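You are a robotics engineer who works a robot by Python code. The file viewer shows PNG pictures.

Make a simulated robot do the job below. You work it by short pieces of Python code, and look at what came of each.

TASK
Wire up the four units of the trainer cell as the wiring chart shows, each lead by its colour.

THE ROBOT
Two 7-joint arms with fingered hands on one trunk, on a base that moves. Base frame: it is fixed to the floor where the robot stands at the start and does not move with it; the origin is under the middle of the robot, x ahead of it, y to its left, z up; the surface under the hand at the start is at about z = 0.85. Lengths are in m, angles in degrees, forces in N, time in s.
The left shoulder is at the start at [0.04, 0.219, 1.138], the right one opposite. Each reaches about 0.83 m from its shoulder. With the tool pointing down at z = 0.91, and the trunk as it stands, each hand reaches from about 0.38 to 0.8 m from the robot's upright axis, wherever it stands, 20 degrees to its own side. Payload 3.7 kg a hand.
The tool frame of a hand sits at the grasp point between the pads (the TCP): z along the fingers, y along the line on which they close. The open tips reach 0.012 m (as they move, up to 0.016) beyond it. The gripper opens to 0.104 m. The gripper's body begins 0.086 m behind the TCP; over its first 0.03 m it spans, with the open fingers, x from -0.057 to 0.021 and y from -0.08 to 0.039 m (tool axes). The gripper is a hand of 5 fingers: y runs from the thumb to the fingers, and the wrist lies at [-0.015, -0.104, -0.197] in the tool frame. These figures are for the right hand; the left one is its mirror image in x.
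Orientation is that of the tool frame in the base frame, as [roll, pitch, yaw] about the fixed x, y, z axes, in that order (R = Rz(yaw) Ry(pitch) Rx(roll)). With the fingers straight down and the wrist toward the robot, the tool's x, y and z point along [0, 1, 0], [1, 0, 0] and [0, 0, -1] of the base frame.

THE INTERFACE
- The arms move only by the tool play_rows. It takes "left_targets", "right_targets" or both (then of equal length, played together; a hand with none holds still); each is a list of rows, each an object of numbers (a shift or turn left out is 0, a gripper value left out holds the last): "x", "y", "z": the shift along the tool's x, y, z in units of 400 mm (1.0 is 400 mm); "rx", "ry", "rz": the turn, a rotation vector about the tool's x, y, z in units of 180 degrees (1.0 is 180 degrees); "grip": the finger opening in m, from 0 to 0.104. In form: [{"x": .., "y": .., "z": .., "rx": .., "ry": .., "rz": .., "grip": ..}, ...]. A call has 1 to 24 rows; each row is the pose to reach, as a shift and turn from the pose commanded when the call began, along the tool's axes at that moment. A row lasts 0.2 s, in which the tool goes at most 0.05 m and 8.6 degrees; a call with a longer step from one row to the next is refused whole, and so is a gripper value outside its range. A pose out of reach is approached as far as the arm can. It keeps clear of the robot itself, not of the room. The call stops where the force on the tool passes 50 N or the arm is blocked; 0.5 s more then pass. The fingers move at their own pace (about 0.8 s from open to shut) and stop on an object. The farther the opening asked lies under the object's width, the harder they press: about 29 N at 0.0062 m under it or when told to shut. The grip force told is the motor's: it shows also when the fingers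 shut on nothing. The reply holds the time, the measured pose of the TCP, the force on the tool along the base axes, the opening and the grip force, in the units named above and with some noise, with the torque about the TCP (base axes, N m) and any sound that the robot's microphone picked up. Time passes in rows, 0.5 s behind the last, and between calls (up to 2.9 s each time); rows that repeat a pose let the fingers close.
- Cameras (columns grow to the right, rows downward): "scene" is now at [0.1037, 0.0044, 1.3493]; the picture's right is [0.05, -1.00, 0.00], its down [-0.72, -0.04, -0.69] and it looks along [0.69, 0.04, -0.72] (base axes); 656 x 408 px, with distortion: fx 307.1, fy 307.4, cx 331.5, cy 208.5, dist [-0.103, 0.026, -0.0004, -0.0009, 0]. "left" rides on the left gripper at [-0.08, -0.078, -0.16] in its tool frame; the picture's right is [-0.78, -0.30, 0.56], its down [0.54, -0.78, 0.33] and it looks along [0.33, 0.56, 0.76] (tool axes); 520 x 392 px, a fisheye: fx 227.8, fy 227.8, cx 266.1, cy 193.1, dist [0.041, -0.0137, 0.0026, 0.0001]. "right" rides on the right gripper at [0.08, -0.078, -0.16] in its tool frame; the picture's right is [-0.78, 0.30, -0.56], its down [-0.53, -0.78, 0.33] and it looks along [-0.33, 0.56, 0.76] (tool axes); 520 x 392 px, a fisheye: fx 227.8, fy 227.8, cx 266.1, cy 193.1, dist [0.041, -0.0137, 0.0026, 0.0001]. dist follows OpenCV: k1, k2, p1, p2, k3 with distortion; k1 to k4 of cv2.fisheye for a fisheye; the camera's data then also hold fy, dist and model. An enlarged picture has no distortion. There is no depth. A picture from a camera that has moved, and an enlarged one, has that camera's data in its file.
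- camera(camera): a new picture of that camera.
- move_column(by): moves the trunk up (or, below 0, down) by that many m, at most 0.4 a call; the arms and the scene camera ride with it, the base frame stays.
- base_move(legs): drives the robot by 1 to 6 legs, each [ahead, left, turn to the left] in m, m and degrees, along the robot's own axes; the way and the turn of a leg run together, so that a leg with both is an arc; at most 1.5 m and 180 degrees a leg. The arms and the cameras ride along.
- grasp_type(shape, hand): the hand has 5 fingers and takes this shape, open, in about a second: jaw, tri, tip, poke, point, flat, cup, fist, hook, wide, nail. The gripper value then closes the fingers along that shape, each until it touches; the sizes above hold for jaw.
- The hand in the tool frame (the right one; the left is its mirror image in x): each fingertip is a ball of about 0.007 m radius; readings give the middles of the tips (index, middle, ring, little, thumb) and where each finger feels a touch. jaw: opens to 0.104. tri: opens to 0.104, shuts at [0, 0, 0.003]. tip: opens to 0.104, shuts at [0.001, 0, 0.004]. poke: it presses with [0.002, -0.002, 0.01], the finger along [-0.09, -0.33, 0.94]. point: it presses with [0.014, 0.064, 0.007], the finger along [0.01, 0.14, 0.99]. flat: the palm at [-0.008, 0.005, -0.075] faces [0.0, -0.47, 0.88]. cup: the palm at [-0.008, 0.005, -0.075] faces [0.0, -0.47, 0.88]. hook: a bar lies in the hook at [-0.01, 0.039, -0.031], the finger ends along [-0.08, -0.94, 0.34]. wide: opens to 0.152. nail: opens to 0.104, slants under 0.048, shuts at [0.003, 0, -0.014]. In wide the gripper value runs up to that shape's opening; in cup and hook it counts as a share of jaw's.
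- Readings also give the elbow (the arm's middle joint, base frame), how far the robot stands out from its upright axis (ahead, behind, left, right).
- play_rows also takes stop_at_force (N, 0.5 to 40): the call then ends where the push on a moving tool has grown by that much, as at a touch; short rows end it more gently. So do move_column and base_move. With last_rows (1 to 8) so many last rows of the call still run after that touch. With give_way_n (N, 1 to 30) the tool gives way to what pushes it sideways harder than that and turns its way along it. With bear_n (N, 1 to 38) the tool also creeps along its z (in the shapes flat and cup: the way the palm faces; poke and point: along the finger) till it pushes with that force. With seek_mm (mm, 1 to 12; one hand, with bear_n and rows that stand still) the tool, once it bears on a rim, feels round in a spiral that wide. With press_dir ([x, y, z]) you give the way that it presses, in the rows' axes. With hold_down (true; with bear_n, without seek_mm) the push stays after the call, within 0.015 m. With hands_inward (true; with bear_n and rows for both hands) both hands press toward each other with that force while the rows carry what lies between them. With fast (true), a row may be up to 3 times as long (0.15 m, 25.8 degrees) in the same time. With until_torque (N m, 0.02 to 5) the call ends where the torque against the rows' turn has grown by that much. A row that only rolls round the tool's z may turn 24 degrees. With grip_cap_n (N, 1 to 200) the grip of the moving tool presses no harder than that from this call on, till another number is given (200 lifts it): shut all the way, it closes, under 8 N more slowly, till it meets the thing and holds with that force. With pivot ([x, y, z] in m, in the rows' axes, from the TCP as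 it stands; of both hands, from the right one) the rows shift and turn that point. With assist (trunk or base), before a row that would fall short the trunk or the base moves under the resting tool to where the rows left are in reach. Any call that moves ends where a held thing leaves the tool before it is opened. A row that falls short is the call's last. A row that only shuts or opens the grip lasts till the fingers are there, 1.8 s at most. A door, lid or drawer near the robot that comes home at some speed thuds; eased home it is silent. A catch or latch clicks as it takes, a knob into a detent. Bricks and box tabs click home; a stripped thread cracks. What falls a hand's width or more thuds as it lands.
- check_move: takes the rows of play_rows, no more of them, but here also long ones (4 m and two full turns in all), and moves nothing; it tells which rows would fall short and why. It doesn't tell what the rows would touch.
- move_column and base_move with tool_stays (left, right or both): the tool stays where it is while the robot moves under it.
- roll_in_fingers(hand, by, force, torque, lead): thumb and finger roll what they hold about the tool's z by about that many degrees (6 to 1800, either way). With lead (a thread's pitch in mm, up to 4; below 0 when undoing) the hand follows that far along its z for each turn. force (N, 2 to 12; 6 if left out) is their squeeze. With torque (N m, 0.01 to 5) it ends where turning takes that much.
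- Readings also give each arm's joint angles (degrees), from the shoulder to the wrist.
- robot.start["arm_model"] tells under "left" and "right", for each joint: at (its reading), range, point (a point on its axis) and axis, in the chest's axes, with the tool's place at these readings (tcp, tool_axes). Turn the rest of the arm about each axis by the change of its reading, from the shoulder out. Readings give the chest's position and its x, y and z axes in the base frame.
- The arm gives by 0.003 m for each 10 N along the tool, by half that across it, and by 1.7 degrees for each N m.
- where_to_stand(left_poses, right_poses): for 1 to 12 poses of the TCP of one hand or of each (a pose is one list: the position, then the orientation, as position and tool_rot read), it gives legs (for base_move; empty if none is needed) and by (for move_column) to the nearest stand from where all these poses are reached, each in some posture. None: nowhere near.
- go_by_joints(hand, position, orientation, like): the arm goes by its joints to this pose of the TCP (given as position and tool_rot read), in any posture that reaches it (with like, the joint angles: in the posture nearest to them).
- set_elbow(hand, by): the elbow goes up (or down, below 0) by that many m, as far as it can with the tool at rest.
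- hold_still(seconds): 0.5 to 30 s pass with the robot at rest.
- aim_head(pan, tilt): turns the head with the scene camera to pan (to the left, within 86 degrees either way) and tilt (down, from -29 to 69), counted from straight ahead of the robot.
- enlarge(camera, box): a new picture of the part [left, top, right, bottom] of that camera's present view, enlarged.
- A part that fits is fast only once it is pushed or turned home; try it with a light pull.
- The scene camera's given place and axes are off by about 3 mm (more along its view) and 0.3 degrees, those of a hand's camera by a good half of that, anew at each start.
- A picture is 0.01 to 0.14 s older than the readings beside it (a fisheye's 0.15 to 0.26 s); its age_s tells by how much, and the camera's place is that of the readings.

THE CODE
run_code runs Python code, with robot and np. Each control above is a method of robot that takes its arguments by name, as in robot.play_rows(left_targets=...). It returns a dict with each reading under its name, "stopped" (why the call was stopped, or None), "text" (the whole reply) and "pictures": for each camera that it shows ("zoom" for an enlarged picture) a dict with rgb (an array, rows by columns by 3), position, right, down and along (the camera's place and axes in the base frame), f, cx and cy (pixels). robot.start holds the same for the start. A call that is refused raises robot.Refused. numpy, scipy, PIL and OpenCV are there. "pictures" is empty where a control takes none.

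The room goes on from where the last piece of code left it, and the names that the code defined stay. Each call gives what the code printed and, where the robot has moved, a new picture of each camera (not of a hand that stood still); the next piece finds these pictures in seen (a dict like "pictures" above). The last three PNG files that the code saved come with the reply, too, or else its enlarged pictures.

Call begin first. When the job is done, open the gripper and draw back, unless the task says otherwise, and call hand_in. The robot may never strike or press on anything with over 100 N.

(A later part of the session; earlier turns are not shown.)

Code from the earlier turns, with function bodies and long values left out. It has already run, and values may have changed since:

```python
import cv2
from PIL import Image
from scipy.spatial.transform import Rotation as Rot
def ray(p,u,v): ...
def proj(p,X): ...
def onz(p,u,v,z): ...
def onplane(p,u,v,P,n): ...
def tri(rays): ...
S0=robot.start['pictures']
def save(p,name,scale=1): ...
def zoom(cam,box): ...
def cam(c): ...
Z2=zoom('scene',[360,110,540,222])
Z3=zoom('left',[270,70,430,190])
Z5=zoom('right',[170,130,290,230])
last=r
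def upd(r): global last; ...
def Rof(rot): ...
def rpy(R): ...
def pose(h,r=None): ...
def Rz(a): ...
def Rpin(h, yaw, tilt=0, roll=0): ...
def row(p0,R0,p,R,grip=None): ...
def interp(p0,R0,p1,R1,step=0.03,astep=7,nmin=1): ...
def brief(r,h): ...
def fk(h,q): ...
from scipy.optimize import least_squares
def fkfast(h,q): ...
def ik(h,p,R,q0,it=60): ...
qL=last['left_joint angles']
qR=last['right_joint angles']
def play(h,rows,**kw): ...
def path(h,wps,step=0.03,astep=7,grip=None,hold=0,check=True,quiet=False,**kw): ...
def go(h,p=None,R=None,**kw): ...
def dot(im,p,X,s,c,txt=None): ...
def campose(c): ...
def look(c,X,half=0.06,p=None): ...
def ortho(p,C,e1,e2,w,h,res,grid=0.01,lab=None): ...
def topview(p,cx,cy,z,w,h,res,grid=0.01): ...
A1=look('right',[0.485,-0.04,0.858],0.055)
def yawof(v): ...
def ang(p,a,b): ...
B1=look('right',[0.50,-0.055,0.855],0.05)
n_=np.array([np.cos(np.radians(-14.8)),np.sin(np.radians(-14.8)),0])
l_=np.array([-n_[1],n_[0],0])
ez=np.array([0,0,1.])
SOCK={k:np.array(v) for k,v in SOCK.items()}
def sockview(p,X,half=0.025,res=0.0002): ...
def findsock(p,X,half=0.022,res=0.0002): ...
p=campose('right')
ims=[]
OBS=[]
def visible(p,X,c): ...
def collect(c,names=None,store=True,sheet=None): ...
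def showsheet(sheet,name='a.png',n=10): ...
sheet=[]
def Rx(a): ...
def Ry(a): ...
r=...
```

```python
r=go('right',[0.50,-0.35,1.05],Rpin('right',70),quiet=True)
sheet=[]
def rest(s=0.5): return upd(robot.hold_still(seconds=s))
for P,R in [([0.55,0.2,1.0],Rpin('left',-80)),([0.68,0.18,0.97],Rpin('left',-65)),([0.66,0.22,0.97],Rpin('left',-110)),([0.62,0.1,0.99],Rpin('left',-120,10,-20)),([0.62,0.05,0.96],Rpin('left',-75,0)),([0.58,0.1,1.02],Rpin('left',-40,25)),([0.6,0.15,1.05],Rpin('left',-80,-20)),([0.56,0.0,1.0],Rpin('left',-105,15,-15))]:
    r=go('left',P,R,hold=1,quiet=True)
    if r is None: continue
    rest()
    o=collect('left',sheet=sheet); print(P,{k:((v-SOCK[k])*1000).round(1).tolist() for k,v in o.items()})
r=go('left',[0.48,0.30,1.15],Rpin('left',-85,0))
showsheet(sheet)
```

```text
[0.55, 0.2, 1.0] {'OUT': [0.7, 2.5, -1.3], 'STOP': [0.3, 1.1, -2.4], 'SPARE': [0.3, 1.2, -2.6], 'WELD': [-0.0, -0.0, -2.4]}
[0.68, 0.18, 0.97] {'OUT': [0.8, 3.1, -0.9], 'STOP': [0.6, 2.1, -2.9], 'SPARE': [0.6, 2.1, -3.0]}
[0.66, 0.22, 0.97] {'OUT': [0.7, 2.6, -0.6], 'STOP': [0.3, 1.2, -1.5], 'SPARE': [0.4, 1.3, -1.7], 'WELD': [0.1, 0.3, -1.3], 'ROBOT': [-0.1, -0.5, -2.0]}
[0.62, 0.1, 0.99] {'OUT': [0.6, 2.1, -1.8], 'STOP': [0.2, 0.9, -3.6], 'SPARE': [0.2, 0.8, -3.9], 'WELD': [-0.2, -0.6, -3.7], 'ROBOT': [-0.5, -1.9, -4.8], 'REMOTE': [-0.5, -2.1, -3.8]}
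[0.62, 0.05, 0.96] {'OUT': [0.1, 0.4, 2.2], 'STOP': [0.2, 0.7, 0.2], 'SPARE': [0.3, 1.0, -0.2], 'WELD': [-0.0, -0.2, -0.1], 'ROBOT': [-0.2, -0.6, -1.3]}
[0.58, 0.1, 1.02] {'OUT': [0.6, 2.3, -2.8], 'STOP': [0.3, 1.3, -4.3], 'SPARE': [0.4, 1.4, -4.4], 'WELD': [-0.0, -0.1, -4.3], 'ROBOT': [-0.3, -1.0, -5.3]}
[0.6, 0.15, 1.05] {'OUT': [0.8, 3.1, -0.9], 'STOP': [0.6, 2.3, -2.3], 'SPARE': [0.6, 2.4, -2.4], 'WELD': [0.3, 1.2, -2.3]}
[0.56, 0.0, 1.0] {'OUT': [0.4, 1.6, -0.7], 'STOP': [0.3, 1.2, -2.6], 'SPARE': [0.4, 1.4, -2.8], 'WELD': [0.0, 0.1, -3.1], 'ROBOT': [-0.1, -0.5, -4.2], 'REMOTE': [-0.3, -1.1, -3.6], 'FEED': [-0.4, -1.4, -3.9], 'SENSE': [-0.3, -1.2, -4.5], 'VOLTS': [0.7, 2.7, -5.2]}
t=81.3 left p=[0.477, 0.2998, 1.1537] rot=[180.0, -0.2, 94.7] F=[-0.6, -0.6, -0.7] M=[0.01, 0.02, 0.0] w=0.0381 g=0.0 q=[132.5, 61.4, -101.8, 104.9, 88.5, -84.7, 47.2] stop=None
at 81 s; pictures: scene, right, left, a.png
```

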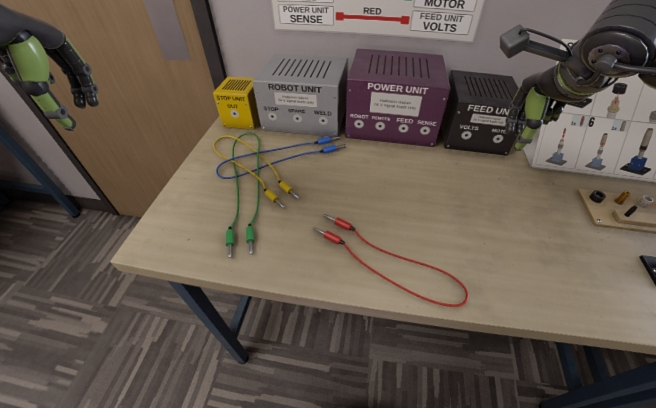

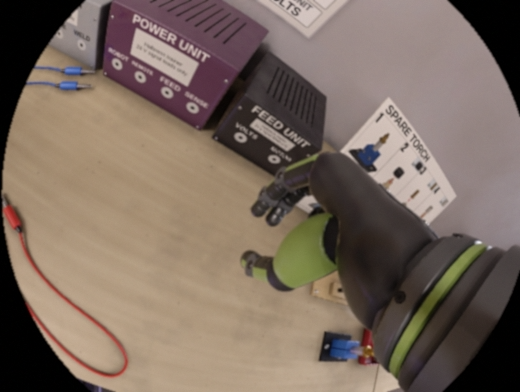

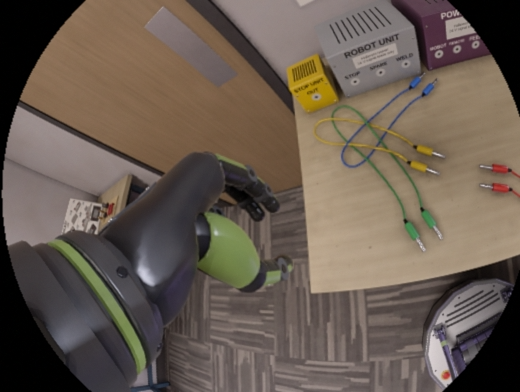

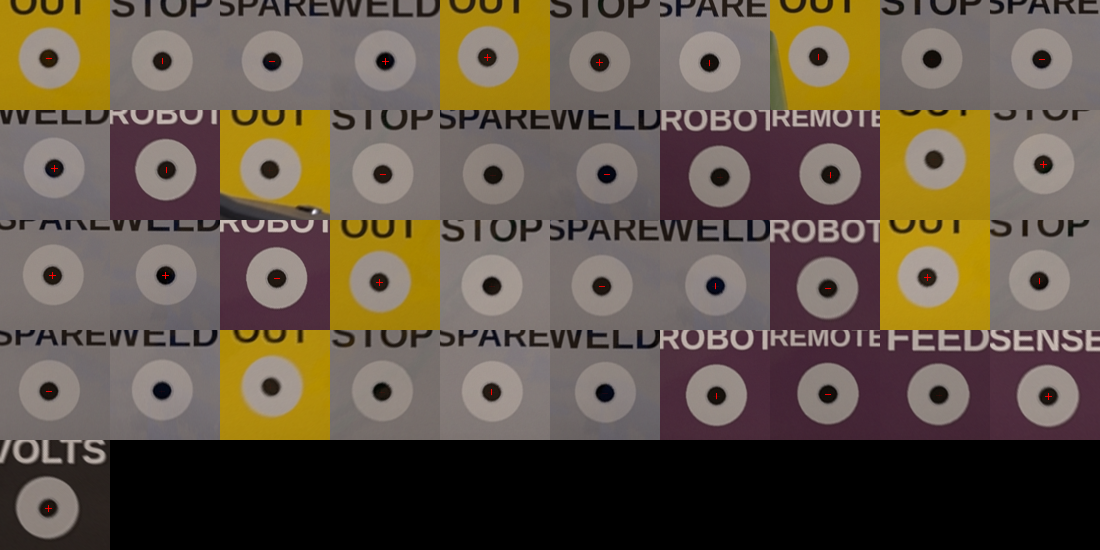

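```python
names=list(SOCK)
def bundle(OBS,verbose=True):
    views=sorted({(o['c'],o['t']) for o in OBS}); vi={v:i for i,v in enumerate(views)}
    cams=['left','right','scene']
    def unpack(x):
        return x[:30].reshape(10,3),x[30:48].reshape(3,6),x[48:].reshape(-1,6)
    def res(x):
        Pn,C,V=unpack(x); out=[]
        for o in OBS:
            c=C[cams.index(o['c'])]; v=V[vi[(o['c'],o['t'])]]
            R=cv2.Rodrigues(v[3:])[0]@o['R']@cv2.Rodrigues(c[3:])[0]; pos=o['pos']+o['R']@c[:3]+v[:3]
            d=R.T@(Pn[names.index(o['k'])]-pos); d/=np.linalg.norm(d)
            m=np.r_[o['xy'],1]; m/=np.linalg.norm(m)
            out+=list((d-m)/0.0005)
        for i in range(3): out+=list(C[i,:3]/(0.0017 if i<2 else 0.004))+list(C[i,3:]/np.radians(0.18 if i<2 else 0.4))
        out+=list((V[:,:3]/0.0007).ravel())+list((V[:,3:]/np.radians(0.12)).ravel())
        out+=list(((Pn-np.array([SOCK[k] for k in names]))/0.02).ravel())
        return np.array(out)
    x0=np.r_[np.array([SOCK[k] for k in names]).ravel(),np.zeros(18+6*len(views))]
    s=least_squares(res,x0,x_scale=0.001)
    Pn,C,V=unpack(s.x)
    if verbose:
        print('cost',s.cost,len(s.fun),'rms img',np.sqrt(np.mean(s.fun[:3*len(OBS)]**2)*1.5)*0.0005)
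        for k,p in zip(names,Pn): print(k,p,'u,v',round(p@n_,4),round(p@l_,4))
        for c,v in zip(cams,C): print(c,(v[:3]*1000).round(2),np.degrees(v[3:]).round(2))
        for w,v in zip(views,V): print(w,(v[:3]*1000).round(2),np.degrees(v[3:]).round(2))
    return dict(zip(names,Pn)),dict(zip(cams,C))
SK,CAL=bundle(OBS)
```

```text
cost 12.522098652195467 363 rms img 9.78730281184018e-05
OUT [0.8787 0.2015 0.8992] u,v 0.7981 0.4193
STOP [0.8502 0.0952 0.8994] u,v 0.7977 0.3092
SPARE [0.8321 0.0276 0.8994] u,v 0.7974 0.2392
WELD [ 0.8139 -0.0401  0.8995] u,v 0.7972 0.1691
ROBOT [ 0.7894 -0.1318  0.8996] u,v 0.7969 0.0742
REMOTE [ 0.7752 -0.1849  0.8996] u,v 0.7967 0.0192
FEED [ 0.7597 -0.2429  0.8996] u,v 0.7966 -0.0407
SENSE [ 0.7454 -0.2959  0.8998] u,v 0.7963 -0.0957
VOLTS [ 0.7182 -0.3971  0.9   ] u,v 0.7958 -0.2005
MOTOR [ 0.6975 -0.474   0.9002] u,v 0.7954 -0.2801
left [-0.5  -0.12 -1.88] [ 0.06  0.1  -0.01]
right [-0.51 -0.52  1.39] [-0.14  0.02 -0.12]
scene [ 0. -0. -0.] [ 0.  0. -0.]
('left', 61.3) [ 0.2   0.1  -0.04] [ 0.02 -0.02  0.  ]
('left', 63.6) [-0.26 -0.4   0.17] [-0.05  0.01 -0.02]
('left', 66.1) [ 0.05 -0.25 -0.11] [ 0.05 -0.01 -0.08]
('left', 68.2) [ 0.26 -0.01  0.2 ] [ 0.01 -0.07 -0.02]
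('left', 70.6) [ 0.12  0.65 -0.98] [-0.05  0.14  0.08]
('left', 72.8) [-0.02 -0.05  0.54] [-0.01 -0.08  0.03]
('left', 75.5) [-0.26 -0.09  0.22] [ 0.03 -0.01 -0.03]
('left', 77.9) [-0.09 -0.01  0.33] [-0.07 -0.02  0.04]
('right', 43.3) [-0.8  -0.01  0.26] [-0.06  0.06 -0.03]
('right', 45.2) [ 0.51 -0.29 -0.39] [ 0.   -0.03  0.02]
('right', 47.1) [-0.17  0.09 -0.12] [-0.03  0.05  0.06]
('right', 49.2) [ 0.28  0.19 -0.34] [-0.02  0.02 -0.02]
('right', 50.9) [0.21 0.   0.23] [-0.01 -0.05  0.04]
('right', 53.4) [ 0.22 -0.1  -0.33] [ 0.06 -0.02 -0.03]
('right', 55.9) [-0.23  0.15  0.37] [ 0.04 -0.02 -0.03]
at 81 s; pictures: none, as the robot has not moved
```

```python
SOCK=SK; YAW=-15.0
n_=np.array([np.cos(np.radians(YAW)),np.sin(np.radians(YAW)),0]); l_=np.array([-n_[1],n_[0],0])
def uv(P): return np.array([np.dot(P,n_),np.dot(P,l_),P[2]])
def UV(u,v,z): return u*n_+v*l_+z*ez
def cal(p,c):
    p=dict(p); R=np.stack([p['right'],p['down'],p['along']],1); k=CAL[c]
    p['position']=np.array(p['position'])+R@k[:3]; R=R@cv2.Rodrigues(k[3:])[0]
    p['right'],p['down'],p['along']=R.T; return p
def zoom(c,box):
    z=cal(robot.enlarge(camera=c,box=[int(round(b)) for b in box])['pictures']['zoom'],c); return z
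def campose(c): return cal(robot.camera(camera=c)['pictures'][c],c)
for nm,p,q in [('power TL',Z5,(198,20)),('power BL',Z5,(98,178)),('robot TL',Z3,(105,255)),('robot TR',Z3,(405,92)),('stop TL',Z3,(14,337)),('feed TL',Z2,(445,143)),('power TR',Z2,(417,95))]:
    print(nm,uv(onplane(p,*q,SOCK['WELD'],n_)))
A1c=cal(A1,'right');B1c=cal(B1,'right')
for p,pts in [(A1c,[(188,91),(297,152),(415,220),(444,234)]),(B1c,[(151,155),(272,192),(398,234),(426,242)])]:
    Q=np.array([onz(p,*a,0.858) for a in pts]); print(Q,yawof(Q[0]-Q[3]))
def dirv(a): return np.array([np.cos(np.radians(a)),np.sin(np.radians(a)),0])
front=np.array([0.5052,-0.0452,0.858]); yw=52.7
G=front-dirv(yw)*0.021
r=go('right',G+[0,0,0.05],Rpin('right',yw,6),grip=0.026,hold=1); rest()
C1=look('right',G,0.05)
```

```text
power TL [0.7966 0.1113 1.0222]
power BL [0.7966 0.1103 0.8584]
robot TL [0.7966 0.3536 0.9982]
robot TR [0.7966 0.1356 1.0015]
stop TL [0.7966 0.4711 0.9569]
feed TL [ 0.7966 -0.1644  0.989 ]
power TR [ 0.7966 -0.1367  1.0207]
[[ 0.5233 -0.0219  0.858 ]
 [ 0.5051 -0.0456  0.858 ]
 [ 0.4834 -0.0731  0.858 ]
 [ 0.4785 -0.0803  0.858 ]] 52.55771622423345
[[ 0.5224 -0.0199  0.858 ]
 [ 0.5053 -0.0434  0.858 ]
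 [ 0.4838 -0.0717  0.858 ]
 [ 0.4789 -0.0787  0.858 ]] 53.48088903489505
t=84.2 right p=[0.4929, -0.0607, 0.9068] rot=[-179.9, -5.9, 52.7] F=[0.6, 0.6, 0.3] M=[0.0, 0.02, 0.01] w=0.0268 g=0.1 q=[107.4, 16.3, -116.4, 106.4, -113.0, 83.4, -47.5] stop=None
at 85 s; pictures: scene, right, 258_zoom.png
```

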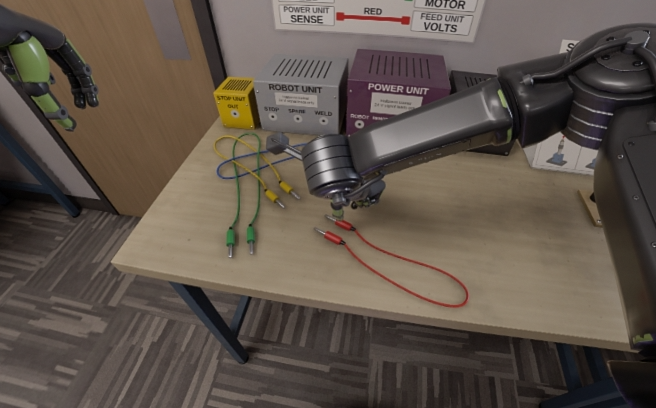

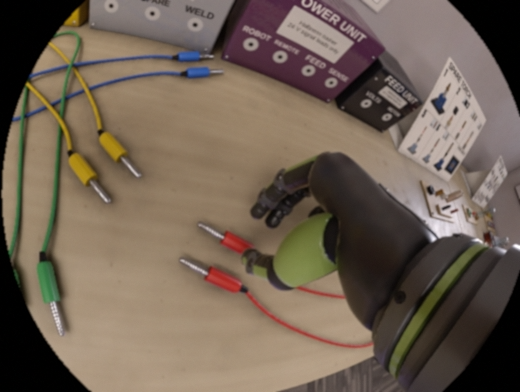

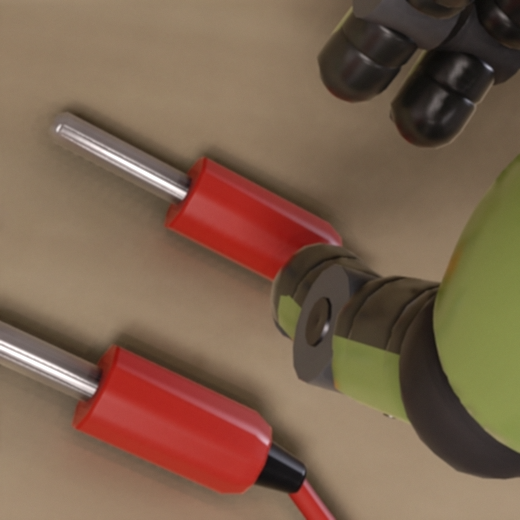

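```python
PROF=[(0,0.0075),(-0.0005,0.008),(-0.0325,0.008),(-0.036,0.0052)]
def circ(F,d,s,r,n=40):
    a=np.cross(d,[0.01,0.02,1.]);a/=np.linalg.norm(a);b=np.cross(d,a); t=np.linspace(0,2*np.pi,n,endpoint=False)
    return F+s*d+r*(np.cos(t)[:,None]*a+np.sin(t)[:,None]*b)
def hull(p,F,d,prof):
    q=proj(p,np.vstack([circ(F,d,s,r) for s,r in prof])).astype(np.float32)
    return cv2.convexHull(q)[:,0]
PINP=[(0,0.003),(0.028,0.003),(0.0294,0.0022),(0.030,0.001)]
def cmask(rgb,col):
    hsv=cv2.cvtColor(cv2.GaussianBlur(rgb.astype(np.uint8),(3,3),0),cv2.COLOR_RGB2HSV); H,S,V=[hsv[...,i].astype(int) for i in range(3)]
    if col=='red': m=((H<6)|(H>172))&(S>125)&(V>45)
    if col=='blue': m=(H>100)&(H<122)&(S>90)&(V>40)
    if col=='green': m=(H>52)&(H<85)&(S>70)&(V>30)
    if col=='yellow': m=(H>18)&(H<32)&(S>165)&(V>60)
    return m.astype(np.uint8)
def sdist(poly,pts):
    a=poly;b=np.roll(poly,-1,0);e=b-a;L=np.linalg.norm(e,axis=1);k=L>1e-6;a=a[k];e=e[k];L=L[k]
    nrm=np.stack([e[:,1],-e[:,0]],1)/L[:,None]
    if ((poly.mean(0)-a)*nrm).sum(1).mean()>0: nrm=-nrm
    return ((pts[:,None]-a[None])*nrm[None]).sum(2).max(1)
def contour(p,col,F,d):
    m=cmask(p['rgb'],col); dist=np.linalg.norm(F-p['position']); px=p['f']/((F-p['position'])@p['along'])*0.001
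    k=int(px*5.5)|1
    m=cv2.morphologyEx(m,cv2.MORPH_CLOSE,cv2.getStructuringElement(cv2.MORPH_ELLIPSE,(5,5)))
    mo=cv2.morphologyEx(m,cv2.MORPH_OPEN,cv2.getStructuringElement(cv2.MORPH_ELLIPSE,(k,k)))
    n,lab,st,cen=cv2.connectedComponentsWithStats(mo)
    c=proj(p,F-0.016*d)[0]; i=1+np.argmin(np.linalg.norm(cen[1:]-c,axis=1))
    mm=cv2.dilate((lab==i).astype(np.uint8),np.ones((k//2|1,k//2|1),np.uint8))&m
    cs=max(cv2.findContours(mm,cv2.RETR_EXTERNAL,cv2.CHAIN_APPROX_NONE)[0],key=len)[:,0].astype(float)
    return cs[::2],px
def overlay(p,F,d,extra=None):
    im=p['rgb'].astype(np.uint8).copy()
    for pr in (PROF,PINP): cv2.polylines(im,[(hull(p,F,d,pr)*16).astype(np.int32)],True,(0,255,255),1,cv2.LINE_AA,4)
    if extra is not None:
        for q in proj(p,extra): cv2.drawMarker(im,(int(q[0]),int(q[1])),(255,0,255),cv2.MARKER_CROSS,10,1)
    return im
def fit_table(ps,col,F,yaw,z=0.858,name='a.png'):
    F=np.array([F[0],F[1],z]); cs=[contour(p,col,F,dirv(yaw)) for p in ps]
    def res(x):
        return np.concatenate([(sdist(hull(p,np.array([x[0]/1000,x[1]/1000,z]),dirv(x[2]),PROF),c)+0.5)/px for p,(c,px) in zip(ps,cs)])
    x=np.array([F[0]*1000,F[1]*1000,yaw])
    for fs in (3,0.7,0.25):
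        s=least_squares(res,x,loss='cauchy',f_scale=fs,diff_step=None,jac=lambda x:np.stack([(res(x+e*0.05)-res(x-e*0.05))/0.1 for e in np.eye(3)],1)); x=s.x
    F=np.array([x[0]/1000,x[1]/1000,z])
    print('fit',col,F,'yaw',round(x[2],1),'inliers',round(float((np.abs(s.fun)<0.4).mean()),2))
    if name: sheetof([overlay(p,F,dirv(x[2])) for p in ps],name)
    return F,x[2]
def sheetof(ims,name='a.png'):
    H=max(i.shape[0] for i in ims)
    Image.fromarray(np.hstack([np.pad(i,((0,H-i.shape[0]),(0,0),(0,0))) for i in ims])).save(name)
fit_table([A1c],'red',front,yw,name='a.png')
FR1=fit_table([C1],'red',[0.4734,-0.0209],yw,name='b.png')
F,yw=fit_table([C1],'red',front,yw,name='c.png')
```

```text
fit red [ 0.505  -0.0454  0.858 ] yaw 52.9 inliers 0.68
fit red [ 0.4738 -0.0217  0.858 ] yaw 53.1 inliers 0.52
fit red [ 0.5055 -0.0463  0.858 ] yaw 51.7 inliers 0.62
at 85 s; pictures: a.png, b.png, c.png
```

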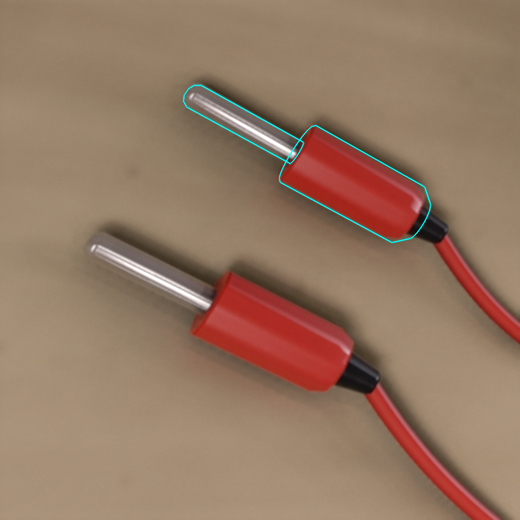

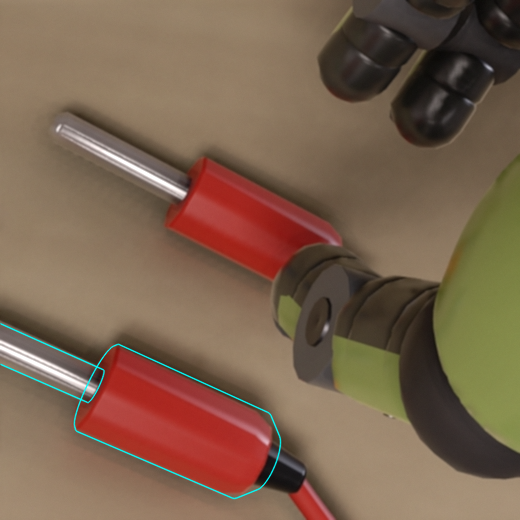

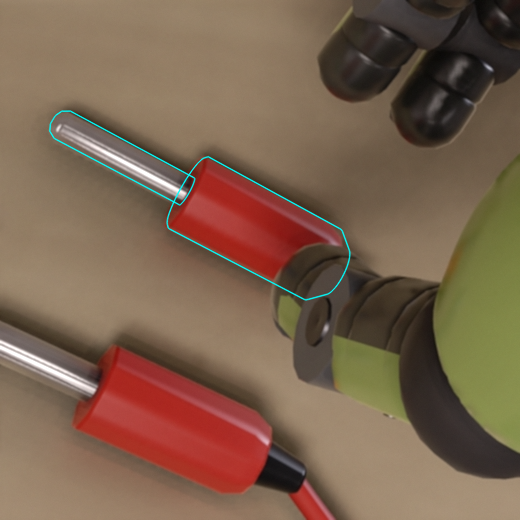

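```python
PROF=[(0,0.0075),(-0.0005,0.0079),(-0.031,0.0079),(-0.0345,0.0054)]
F=np.array([0.5053,-0.0459,0.858]); yw=52.7
G=F-dirv(yw)*0.0205; G[2]=0.8630
Rg=Rpin('right',yw,6)
r=go('right',G+[0,0,0.018],Rg,hold=1); r=rest(); brief(r,'right')
r=go('right',G,Rg,step=0.004,stop_at_force=3); r=rest(); brief(r,'right'); print(G,r['right_fingertips'],r.get('right_touch'))
C2=look('right',G,0.05)
Image.fromarray(overlay(C2,F,dirv(yw))).save('a.png')
```

```text
t=85.4 right p=[0.4934, -0.0618, 0.8805] rot=[-179.9, -5.9, 52.7] F=[0.3, 0.2, 0.0] M=[0.0, -0.01, -0.02] w=0.0268 g=0.0 q=[104.6, 15.8, -118.3, 105.9, -116.1, 82.1, -45.6] stop=None  
t=85.9 right p=[0.4936, -0.0619, 0.8807] rot=[-179.9, -5.9, 52.7] F=[-0.17, -0.25, 0.09] M=[-0.01, 0.0, 0.02] w=0.0268 g=0.0 q=[104.6, 15.8, -118.2, 105.9, -116.0, 82.1, -45.6] stop=None  
t=87.3 right p=[0.4911, -0.0615, 0.8634] rot=[179.8, -5.9, 52.8] F=[-0.4, 0.3, 0.3] M=[0.04, 0.02, 0.01] w=0.0268 g=0.2 q=[102.7, 15.1, -119.5, 105.7, -118.4, 81.7, -43.7] stop=None  
t=87.8 right p=[0.4911, -0.0616, 0.8634] rot=[179.8, -6.0, 52.8] F=[-0.27, 0.47, -0.24] M=[-0.03, -0.03, 0.01] w=0.0268 g=0.1 q=[102.7, 15.1, -119.5, 105.7, -118.4, 81.7, -43.7] stop=None  
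[ 0.4929 -0.0622  0.863 ] [[0.0091, 0.0189, 0.0039], [-0.0087, 0.0209, 0.0043], [-0.0254, -0.0069, -0.0546], [-0.0361, -0.0076, -0.0617], [0.0004, -0.0205, 0.0028]] None
at 88 s; pictures: scene, right, a.png
```

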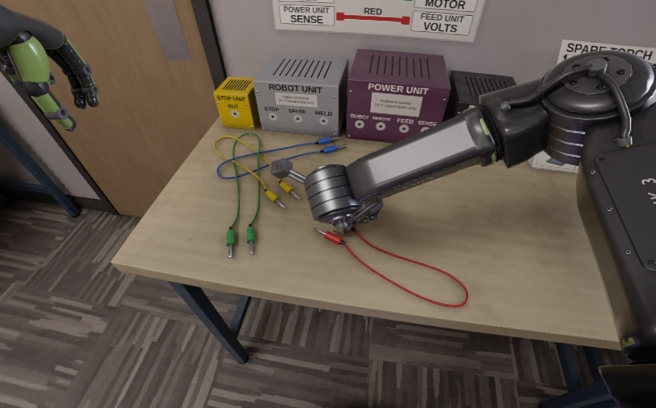

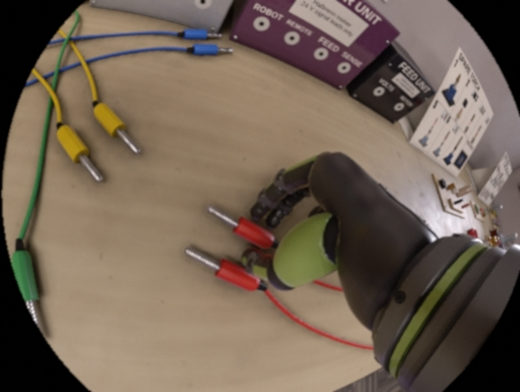

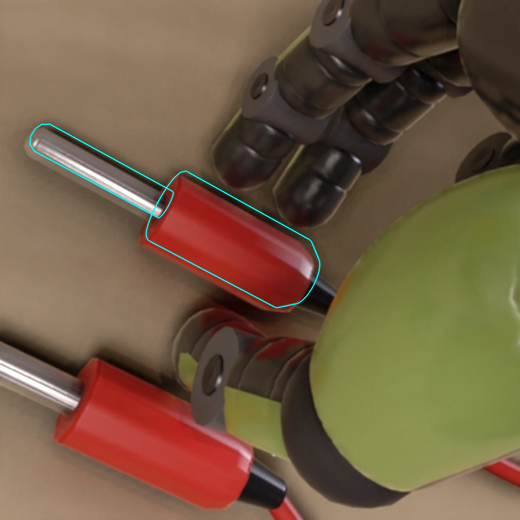

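```python
F2,yw2=fit_table([C2],'red',F,yw,name=None)
p,R=pose('right'); print('plug in tool',R.T@(F2-p))
G=F2-dirv(52.7)*0.0205; G[2]=0.8630
r=go('right',G,Rg,hold=1); 
r=play('right',[{'grip':0.0}]*3); brief(r,'right'); print(r['right_fingertips'])
p,R=pose('right')
r=go('right',p+[0,0,0.03],None,step=0.008); r=rest(); brief(r,'right'); print(r['right_fingertips'])
p,R=pose('right')
C3=look('right',p+R@[0.015,0,0],0.05)
```

```text
fit red [ 0.5046 -0.0445  0.858 ] yaw 52.5 inliers 0.67
plug in tool [0.0211 0.0004 0.0076]
t=88.3 right p=[0.4912, -0.0617, 0.8635] rot=[179.8, -6.0, 52.8] F=[-0.5, -0.5, -0.7] M=[-0.01, 0.01, 0.0] w=0.0268 g=0.1 q=[102.7, 15.1, -119.5, 105.7, -118.4, 81.7, -43.7] stop=None  
t=90.2 right p=[0.4923, -0.0623, 0.8647] rot=[179.8, -6.0, 52.8] F=[-0.22, -0.16, 1.15] M=[-0.04, 0.03, 0.01] w=0.0091 g=28.7 q=[102.8, 15.1, -119.4, 105.5, -118.2, 81.7, -43.9] stop=None  ['right_touch: [[0.009, 0.0061, 0.0054], [-0.0095, 0.0035, 0.0051], -, -, [0.0032, -0.0091, 0.0037]]']
[[0.0106, 0.0101, 0.0033], [-0.0121, 0.0071, 0.0022], [-0.0242, -0.007, -0.0635], [-0.0363, -0.007, -0.068], [0.0035, -0.0127, 0.002]]
t=91.7 right p=[0.4935, -0.0624, 0.8798] rot=[-180.0, -6.1, 52.8] F=[0.3, 0.6, 0.1] M=[0.0, 0.02, -0.01] w=0.0 g=28.7 q=[104.3, 15.8, -118.2, 105.9, -116.4, 82.3, -45.4] stop=stopped in row 4 (right hand): the held thing left the tool; the commanded pose is now the measured one ['stopped in row 4 (right hand): the held thing left the tool; the commanded pose is now the measured one'] 
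t=92.2 right p=[0.4933, -0.0623, 0.8803] rot=[-180.0, -6.1, 52.8] F=[-0.13, 0.22, 0.26] M=[0.0, -0.03, -0.02] w=0.0 g=28.9 q=[104.3, 15.8, -118.2, 105.9, -116.4, 82.3, -45.3] stop=None  
[[0.0096, 0.0029, 0.0044], [-0.0088, 0.0011, 0.0021], [-0.0256, -0.0069, -0.0612], [-0.0362, -0.0066, -0.0666], [0.0001, 0.0018, 0.001]]
at 93 s; pictures: scene, right, 276_zoom.png
```

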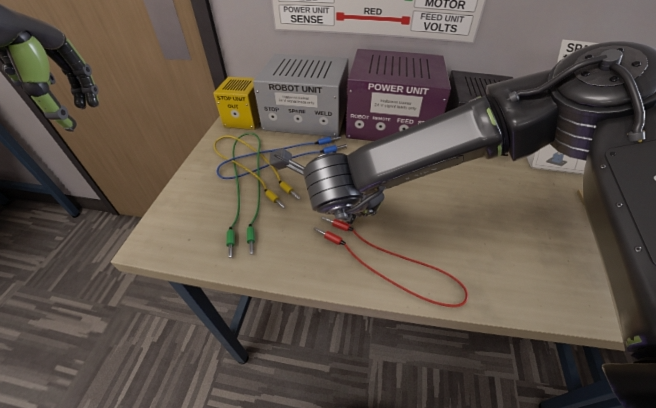

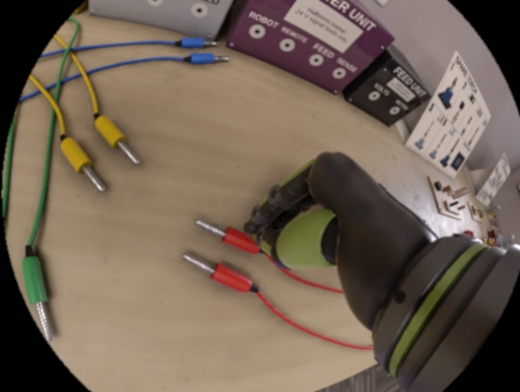

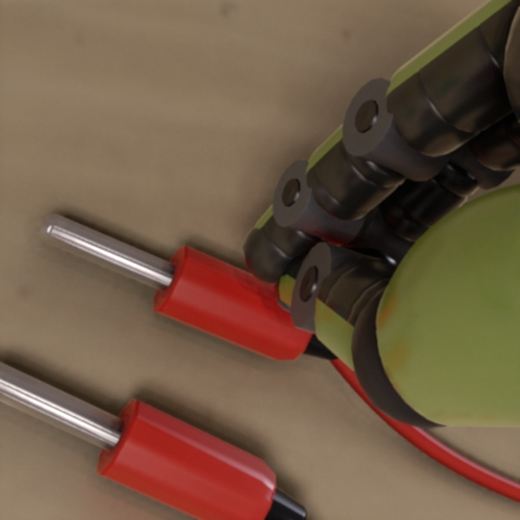

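```python
r=play('right',[{'grip':0.027}]*3); r=rest()
C4=look('right',F2-dirv(52)*0.01,0.05)
F,yw=fit_table([C4],'red',F2,52,name='a.png')
def settle(h,P,R,tol=0.0006,n=3):
    for i in range(n):
        p,_=pose(h)
        if np.linalg.norm(p-P)<tol: break
        go(h,P,R,hold=2,check=False,quiet=True)
    return pose(h)
G=F-dirv(yw)*0.018; G[2]=0.8630
Rg=Rpin('right',yw,2,0)
r=go('right',G+[0,0,0.012],Rg,hold=1); 
r=go('right',G+[0,0,0.002],Rg,step=0.004,hold=1); settle('right',G+[0,0,0.002],Rg); brief(last,'right')
r=play('right',[{}]*5,bear_n=4); brief(r,'right'); print(r['right_fingertips'])
C5=look('right',G,0.05)
F2,yw2=fit_table([C5],'red',F,yw,name='b.png')
p,R=pose('right'); print('plug in tool',R.T@(F2-p))
```

```text
fit red [ 0.5038 -0.0381  0.858 ] yaw 56.6 inliers 0.59
t=97.5 right p=[0.4935, -0.0533, 0.8721] rot=[-179.8, -1.8, 56.6] F=[-0.8, 0.0, 0.6] M=[0.02, -0.02, -0.03] w=0.0279 g=0.3 q=[103.8, 13.0, -118.5, 102.5, -114.6, 82.0, -51.5] stop=None  
t=98.4 right p=[0.4941, -0.0526, 0.868] rot=[179.8, -2.0, 56.5] F=[-1.2, -0.1, 0.9] M=[0.0, -0.04, -0.03] w=0.0274 g=0.1 q=[103.2, 12.6, -119.0, 102.5, -115.6, 81.9, -50.4] stop=None  
t=100.6 right p=[0.4955, -0.0533, 0.8665] rot=[-179.9, -2.3, 56.6] F=[0.01, -0.08, 0.15] M=[-0.02, -0.04, 0.0] w=0.0274 g=0.2 q=[103.1, 13.0, -118.9, 102.5, -115.7, 81.5, -50.6] stop=None  
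t=101.8 right p=[0.4961, -0.0537, 0.8608] rot=[179.8, -2.3, 56.6] F=[0.1, -0.41, 1.22] M=[0.01, 0.01, 0.01] w=0.028 g=0.1 q=[102.5, 12.7, -119.3, 102.1, -116.4, 81.2, -50.3] stop=None  ['right_touch: [-, [-0.0125, 0.0184, 0.0118], -, -, [0.0039, -0.0247, 0.0117]]']
[[0.009, 0.0205, 0.0032], [-0.0096, 0.0199, 0.004], [-0.0248, -0.0073, -0.0543], [-0.0359, -0.0072, -0.0618], [0.0003, -0.0209, 0.0033]]
fit red [ 0.5033 -0.0382  0.858 ] yaw 58.6 inliers 0.69
plug in tool [ 0.0168 -0.0026  0.0035]
at 102 s; pictures: scene, right, a.png, b.png
```

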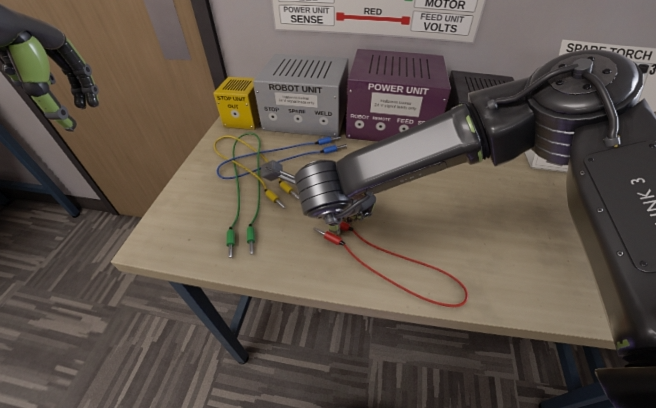

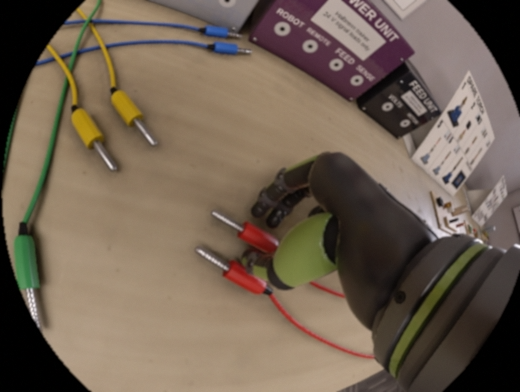

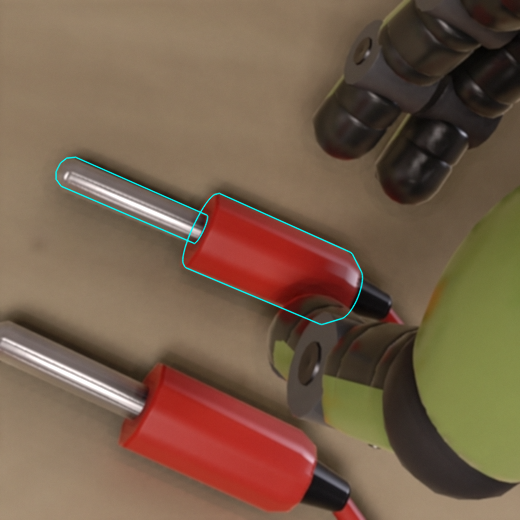

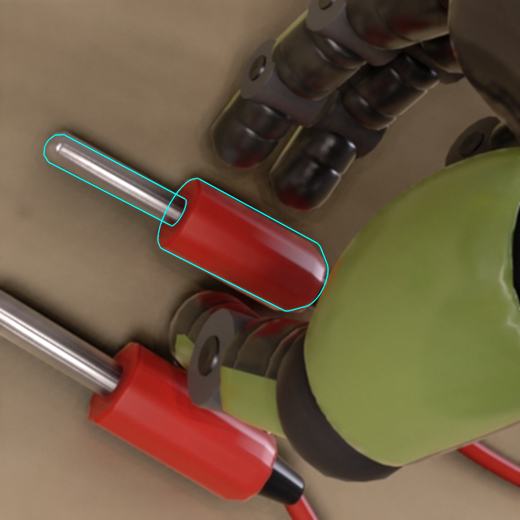

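```python
r=play('right',[{'grip':0.0}]*4,bear_n=3,grip_cap_n=12); brief(r,'right'); print(r['right_fingertips'])
r=rest(); brief(r,'right'); print(r['right_fingertips'])
p,R=pose('right')
C6=look('right',p+R@[0.015,0,0],0.05)
```

```text
t=103.1 right p=[0.4956, -0.0534, 0.8613] rot=[-179.9, -1.9, 56.7] F=[-0.95, 0.45, 3.87] M=[0.04, 0.02, 0.01] w=0.0102 g=11.5 q=[102.6, 12.6, -119.2, 102.0, -116.0, 81.4, -50.8] stop=None  ['right_touch: [[0.0084, 0.0044, 0.0041], [-0.0083, 0.0056, 0.0043], -, -, [0.0006, -0.0138, 0.0068]]']
[[0.0091, 0.0107, 0.0042], [-0.0095, 0.0104, 0.0034], [-0.0251, -0.0068, -0.0558], [-0.0359, -0.0072, -0.0618], [0.0005, -0.0156, 0.0023]]
t=103.6 right p=[0.4944, -0.0534, 0.8622] rot=[180.0, -1.8, 56.7] F=[-0.26, 0.57, 2.84] M=[0.04, 0.05, -0.01] w=0.0103 g=11.6 q=[102.5, 12.6, -119.3, 102.0, -116.1, 81.4, -50.7] stop=None  ['right_touch: [[0.0077, 0.0072, 0.0044], [-0.009, 0.0073, 0.0024], -, -, [0.0002, -0.01, 0.0047]]']
[[0.0073, 0.0122, 0.0038], [-0.0091, 0.012, 0.0025], [-0.0256, -0.0069, -0.0603], [-0.0362, -0.0081, -0.0663], [0.0002, -0.0135, 0.0028]]
at 104 s; pictures: scene, right, 296_zoom.png
```

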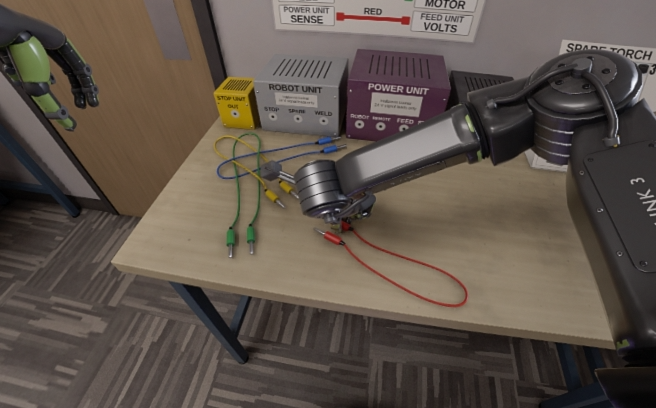

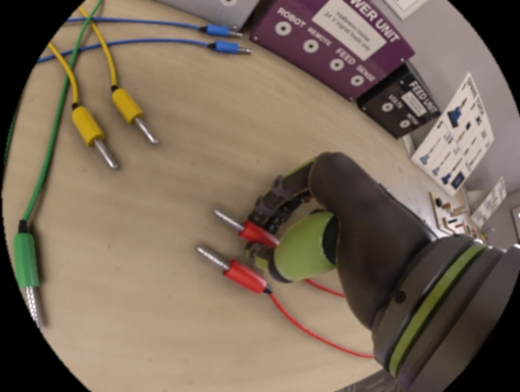

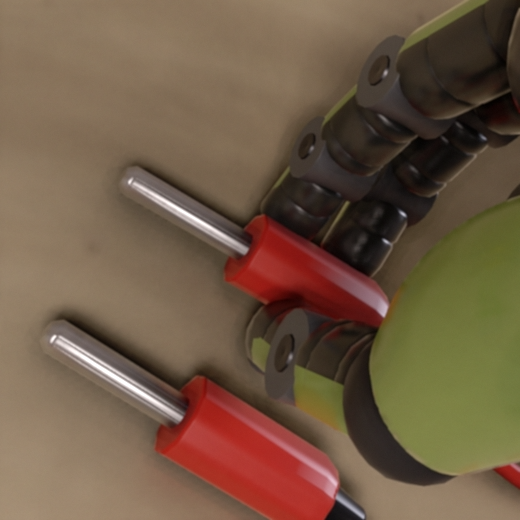

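```python
p,R=pose('right')
r=go('right',p+[0,0,0.045],None,step=0.006); r=rest(); brief(r,'right'); print(r['right_fingertips'])
p,R=pose('right')
C7=look('right',p+R@[0.015,0,0],0.05)
C8=look('scene',p+R@[0.015,0,0],0.05)
C9=look('left',p+R@[0.015,0,0],0.05)
```

```text
t=105.6 right p=[0.496, -0.0522, 0.9065] rot=[179.8, -1.7, 56.7] F=[-0.1, 0.7, -0.3] M=[0.02, 0.01, 0.01] w=0.0097 g=11.4 q=[107.2, 13.9, -116.0, 103.3, -111.5, 83.9, -53.9] stop=None  ['right_touch: [[0.0075, 0.0069, 0.0048], [-0.009, 0.0073, 0.0035], -, -, [0.0001, -0.0083, 0.0037]]']
t=106.1 right p=[0.4961, -0.0523, 0.9063] rot=[179.8, -1.7, 56.7] F=[-0.17, -0.33, -0.43] M=[0.0, 0.02, 0.02] w=0.0097 g=12.0 q=[107.1, 13.9, -116.0, 103.3, -111.5, 83.9, -53.9] stop=None  ['right_touch: [[0.0075, 0.0071, 0.0039], [-0.0088, 0.0074, 0.0023], -, -, [0.0008, -0.0091, 0.0024]]']
[[0.0073, 0.0122, 0.0038], [-0.0091, 0.012, 0.0025], [-0.025, -0.005, -0.0651], [-0.0364, -0.0051, -0.0707], [0.0002, -0.0135, 0.0028]]
at 106 s; pictures: scene, right, 302_zoom.png, 304_zoom.png, 306_zoom.png
```

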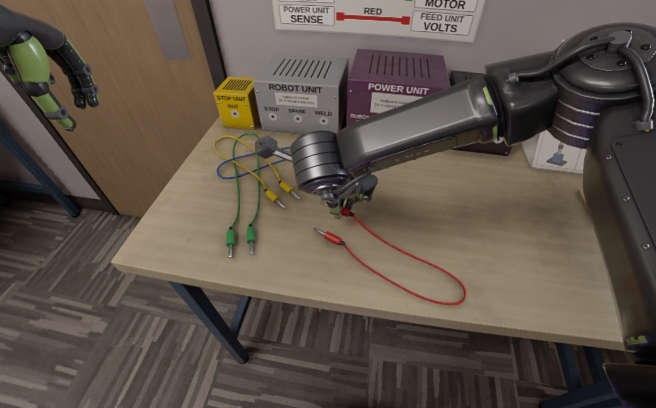

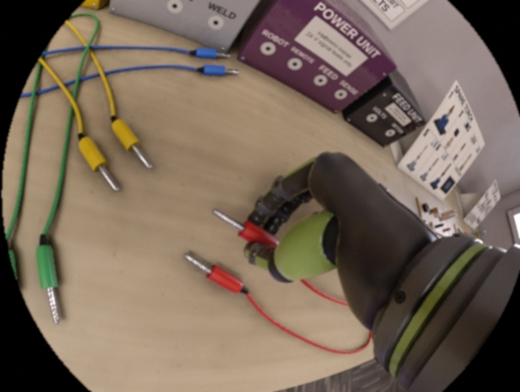

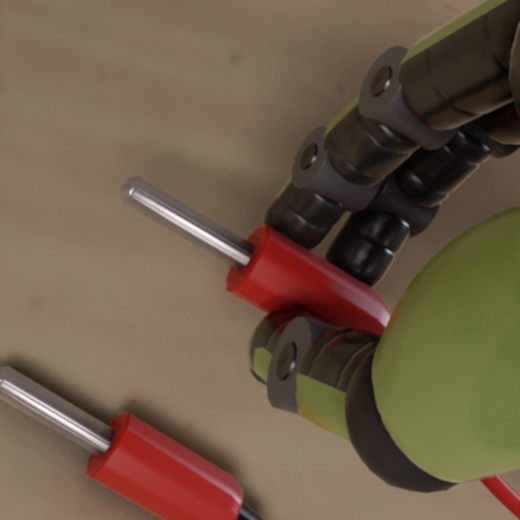

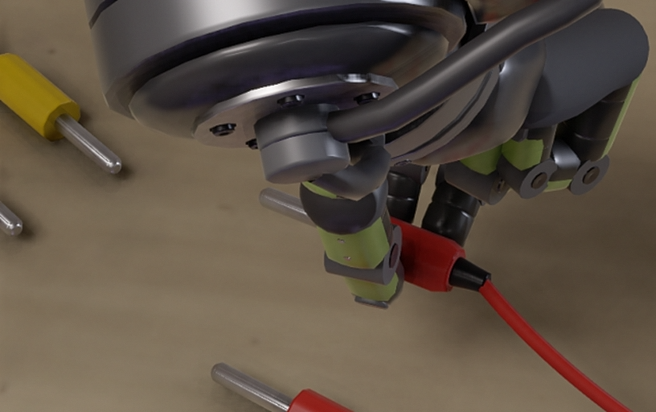

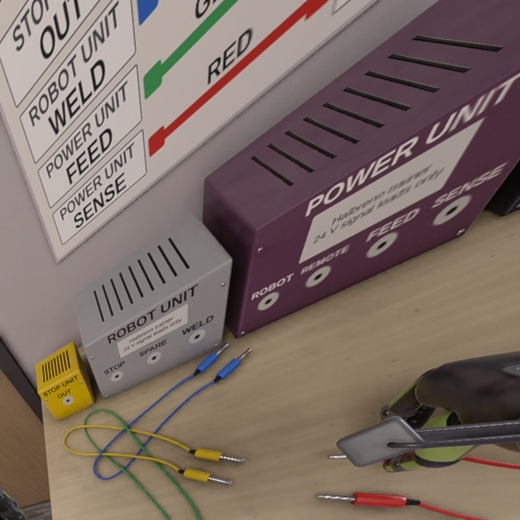

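```python
def margin(h,base,P,R,zc=1.138,q0=None):
    Rb=Rz(base[2]); c=np.array([base[0],base[1],zc])
    q,e,m,pt=ik(h,Rb.T@(np.array(P)-c),Rb.T@R,q0 or (qR if h=='right' else qL),50)
    return (round(m) if e<0.003 else None),q.round(0)
for hd in [-15,-25]:
  for bu in [0.17,0.21]:
    for bv in [0.12,0.05,0.0]:
        b=UV(bu,bv,0)
        print(hd,bu,bv,[[margin('right',(b[0],b[1],hd),SOCK[k]-n_*d,Rpin('right',-15,2,ro))[0] for ro in (-15,0,15)] for k,d in (('VOLTS',0.02),('VOLTS',0.12),('SENSE',0.02))])
print(Rpin('right',-15,0,15)[:,2], l_)
```

```text
-15 0.17 0.12 [[15, 20, 25], [11, 17, 22], [11, 17, 23]]
-15 0.17 0.05 [[12, 18, 24], [11, 17, 22], [8, 15, 22]]
-15 0.17 0.0 [[10, 17, 23], [11, 17, 23], [None, 13, 21]]
-15 0.21 0.12 [[13, 19, 24], [10, 15, 21], [10, 17, 23]]
-15 0.21 0.05 [[11, 18, 23], [11, 16, 22], [8, 16, 23]]
-15 0.21 0.0 [[10, 17, 23], [12, 17, 22], [5, 14, 22]]
-25 0.17 0.12 [[18, 23, 26], [14, 20, 25], [1, 16, 23]]
-25 0.17 0.05 [[12, 20, 24], [12, 19, 24], [None, None, 14]]
-25 0.17 0.0 [[None, 13, 23], [11, 18, 24], [None, None, 0]]
-25 0.21 0.12 [[15, 21, 26], [13, 19, 24], [10, 18, 24]]
-25 0.21 0.05 [[12, 19, 24], [13, 19, 24], [4, 14, 22]]
-25 0.21 0.0 [[10, 17, 23], [12, 19, 24], [None, 5, 16]]
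[ 0.067   0.25   -0.9659] [0.2588 0.9659 0.    ]
at 106 s; pictures: none, as the robot has not moved
```

```python
def drive(u,v,hd,**kw):
    x,y,h0=last['robot x, y, heading']; T=UV(u,v,0); legs=[]
    if abs(hd-h0)>1: legs.append([0,0,float(hd-h0)]); h1=hd
    else: h1=h0
    d=Rz(h1).T@(T-np.array([x,y,0])); legs.append([float(d[0]),float(d[1]),0.0])
    r=upd(robot.base_move(legs=legs,**kw))
    x,y,h0=r['robot x, y, heading']; print('base',uv([x,y,0])[:2],h0,r['stopped'],'chest z',r['chest position'][2])
    return r
r=go('right',[0.47,-0.13,0.935],Rpin('right',35,2,0),step=0.02,astep=5)
r=go('left',[0.42,0.30,1.15],Rpin('left',-100,0))
r=drive(0.2,0.06,-15); brief(r,'right'); brief(r,'left')
r=upd(robot.aim_head(pan=-10,tilt=45))
```

```text
t=107.6 right p=[0.4679, -0.1321, 0.9329] rot=[-179.8, -2.4, 35.2] F=[-0.1, 0.3, 0.2] M=[-0.01, 0.01, 0.01] w=0.0103 g=12.0 q=[111.0, 23.3, -115.6, 110.5, -103.6, 94.2, -39.8] stop=None  ['right_touch: [[0.0091, 0.006, 0.0042], [-0.0086, 0.0073, 0.003], -, -, [0.0003, -0.0092, 0.0029]]']
t=109.4 left p=[0.4201, 0.2984, 1.1511] rot=[179.8, -0.1, 79.9] F=[0.4, 0.6, -0.2] M=[-0.01, -0.01, 0.0] w=0.0381 g=0.0 q=[133.4, 71.2, -97.0, 113.9, 96.0, -84.4, 34.1] stop=None  
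base [0.1959 0.0545] -15.2 None chest z 1.1363
t=112.5 right p=[0.6222, -0.2444, 0.9313] rot=[-179.7, -2.3, 20.0] F=[-0.4, 0.9, -1.1] M=[-0.01, -0.02, -0.05] w=0.0103 g=12.1 q=[110.9, 23.1, -115.6, 110.2, -103.5, 94.1, -40.0] stop=None  ['right_touch: [[0.0083, 0.0057, 0.0039], [-0.0092, 0.0057, 0.0034], -, -, [0.0007, -0.0095, 0.0023]]']
t=112.5 left p=[0.69, 0.1829, 1.1502] rot=[179.9, -0.1, 64.7] F=[-0.8, 0.4, -0.2] M=[0.01, 0.0, -0.01] w=0.0381 g=0.0 q=[133.3, 71.0, -97.1, 113.7, 95.9, -84.3, 34.1] stop=None
at 114 s; pictures: scene, right, left
```

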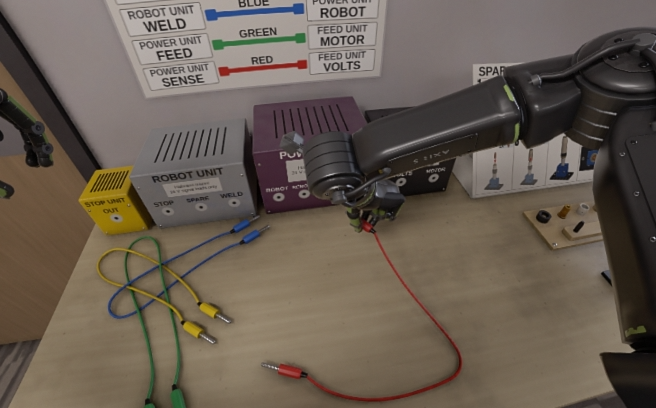

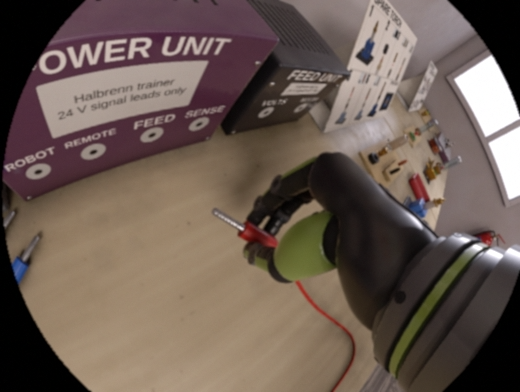

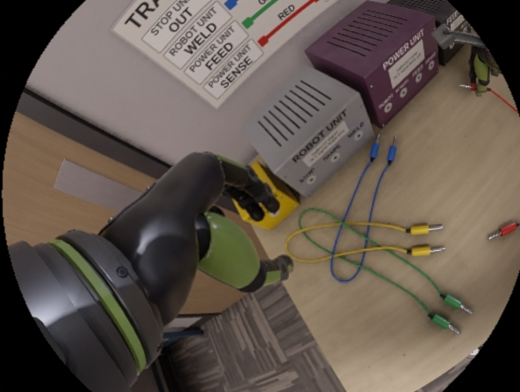

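```python
o=collect('right',store=False); print({k:((uv(v)-uv(SOCK[k]))*1000).round(1).tolist() for k,v in o.items()})
Ri=Rpin('right',-15,2,12)
r=go('right',SOCK['VOLTS']-n_*0.125+ez*0.004,Ri,step=0.02,astep=5); rest()
o=collect('right',['VOLTS','MOTOR','SENSE'],store=False); print({k:((uv(v)-uv(SOCK[k]))*1000).round(1).tolist() for k,v in o.items()})
def camR(h,R): # camera axes in base for tool orientation R
    pc=seen_tool[h]; return R@pc
seen_tool={}
for h in ['left','right']:
    pp=campose(h); p,R=pose(h); seen_tool[h]=np.column_stack([R.T@(pp['position']-p),R.T@pp['right'],R.T@pp['down'],R.T@pp['along']])
print(seen_tool['left'])
def viewpix(h,P,R,X):
    M=R@seen_tool[h]; pp=dict(S0[h]); pp.update(position=P+M[:,0],right=M[:,1],down=M[:,2],along=M[:,3])
    return proj(pp,X)[0].round(0),uv(pp['position']).round(3)
b=last['robot x, y, heading']
for yaw,ti,ro in [(-150,0,0),(-150,0,-25),(-150,15,-25),(-130,20,-30),(-165,0,-30),(-150,25,-35)]:
    R=Rpin('left',yaw,ti,ro); P=UV(0.70,0.10,0.96)
    print(yaw,ti,ro,viewpix('left',P,R,SOCK['VOLTS']-n_*0.02),margin('left',b,P,R))
```

```text
{'REMOTE': [0.0, 0.1, 1.4], 'FEED': [0.0, 0.6, 1.6], 'SENSE': [0.0, 1.4, 1.9], 'VOLTS': [0.0, 3.0, 2.4], 'MOTOR': [0.0, 4.6, 2.9]}
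t=115.8 right p=[0.598, -0.3657, 0.9029] rot=[-168.2, -2.0, -15.4] F=[-0.5, 0.3, -0.2] M=[-0.04, 0.03, -0.01] w=0.01 g=11.6 q=[106.7, 41.4, -116.3, 102.0, -95.7, 93.2, -31.3] stop=None  ['right_touch: [[0.0088, 0.0055, 0.0039], [-0.0084, 0.006, 0.0028], -, -, [-0.0007, -0.0091, 0.0024]]']
{}
[[-0.0798 -0.7768  0.5362  0.3301]
 [-0.0781 -0.2989 -0.7754  0.5564]
 [-0.1605  0.5543  0.3335  0.7626]]
-150 0 0 (array([313.,  54.]), array([0.588, 0.099, 1.12 ])) (41, array([ 80.,  35., -73., 103.,  71., -68.,  22.]))
-150 0 -25 (array([276.,  -3.]), array([0.641, 0.046, 1.138])) (33, array([ 95.,  20., -89.,  79.,  91., -82.,  15.]))
-150 15 -25 (array([296.,  16.]), array([0.677, 0.072, 1.152])) (33, array([ 90.,  22., -83.,  72.,  99., -82.,  14.]))
-130 20 -30 (array([371.,  30.]), array([0.711, 0.073, 1.153])) (33, array([ 89.,  24., -83.,  74.,  98., -82.,  36.]))
-165 0 -30 (array([216.,   7.]), array([0.637, 0.049, 1.138])) (31, array([ 96.,  15., -92.,  73.,  96., -84.,  -2.]))
-150 25 -35 (array([307.,   4.]), array([0.724, 0.069, 1.152])) (25, array([ 91.,  15., -87.,  56., 109., -90.,  12.]))
at 116 s; pictures: scene, right, 318_zoom.png, 319_zoom.png, 320_zoom.png
```

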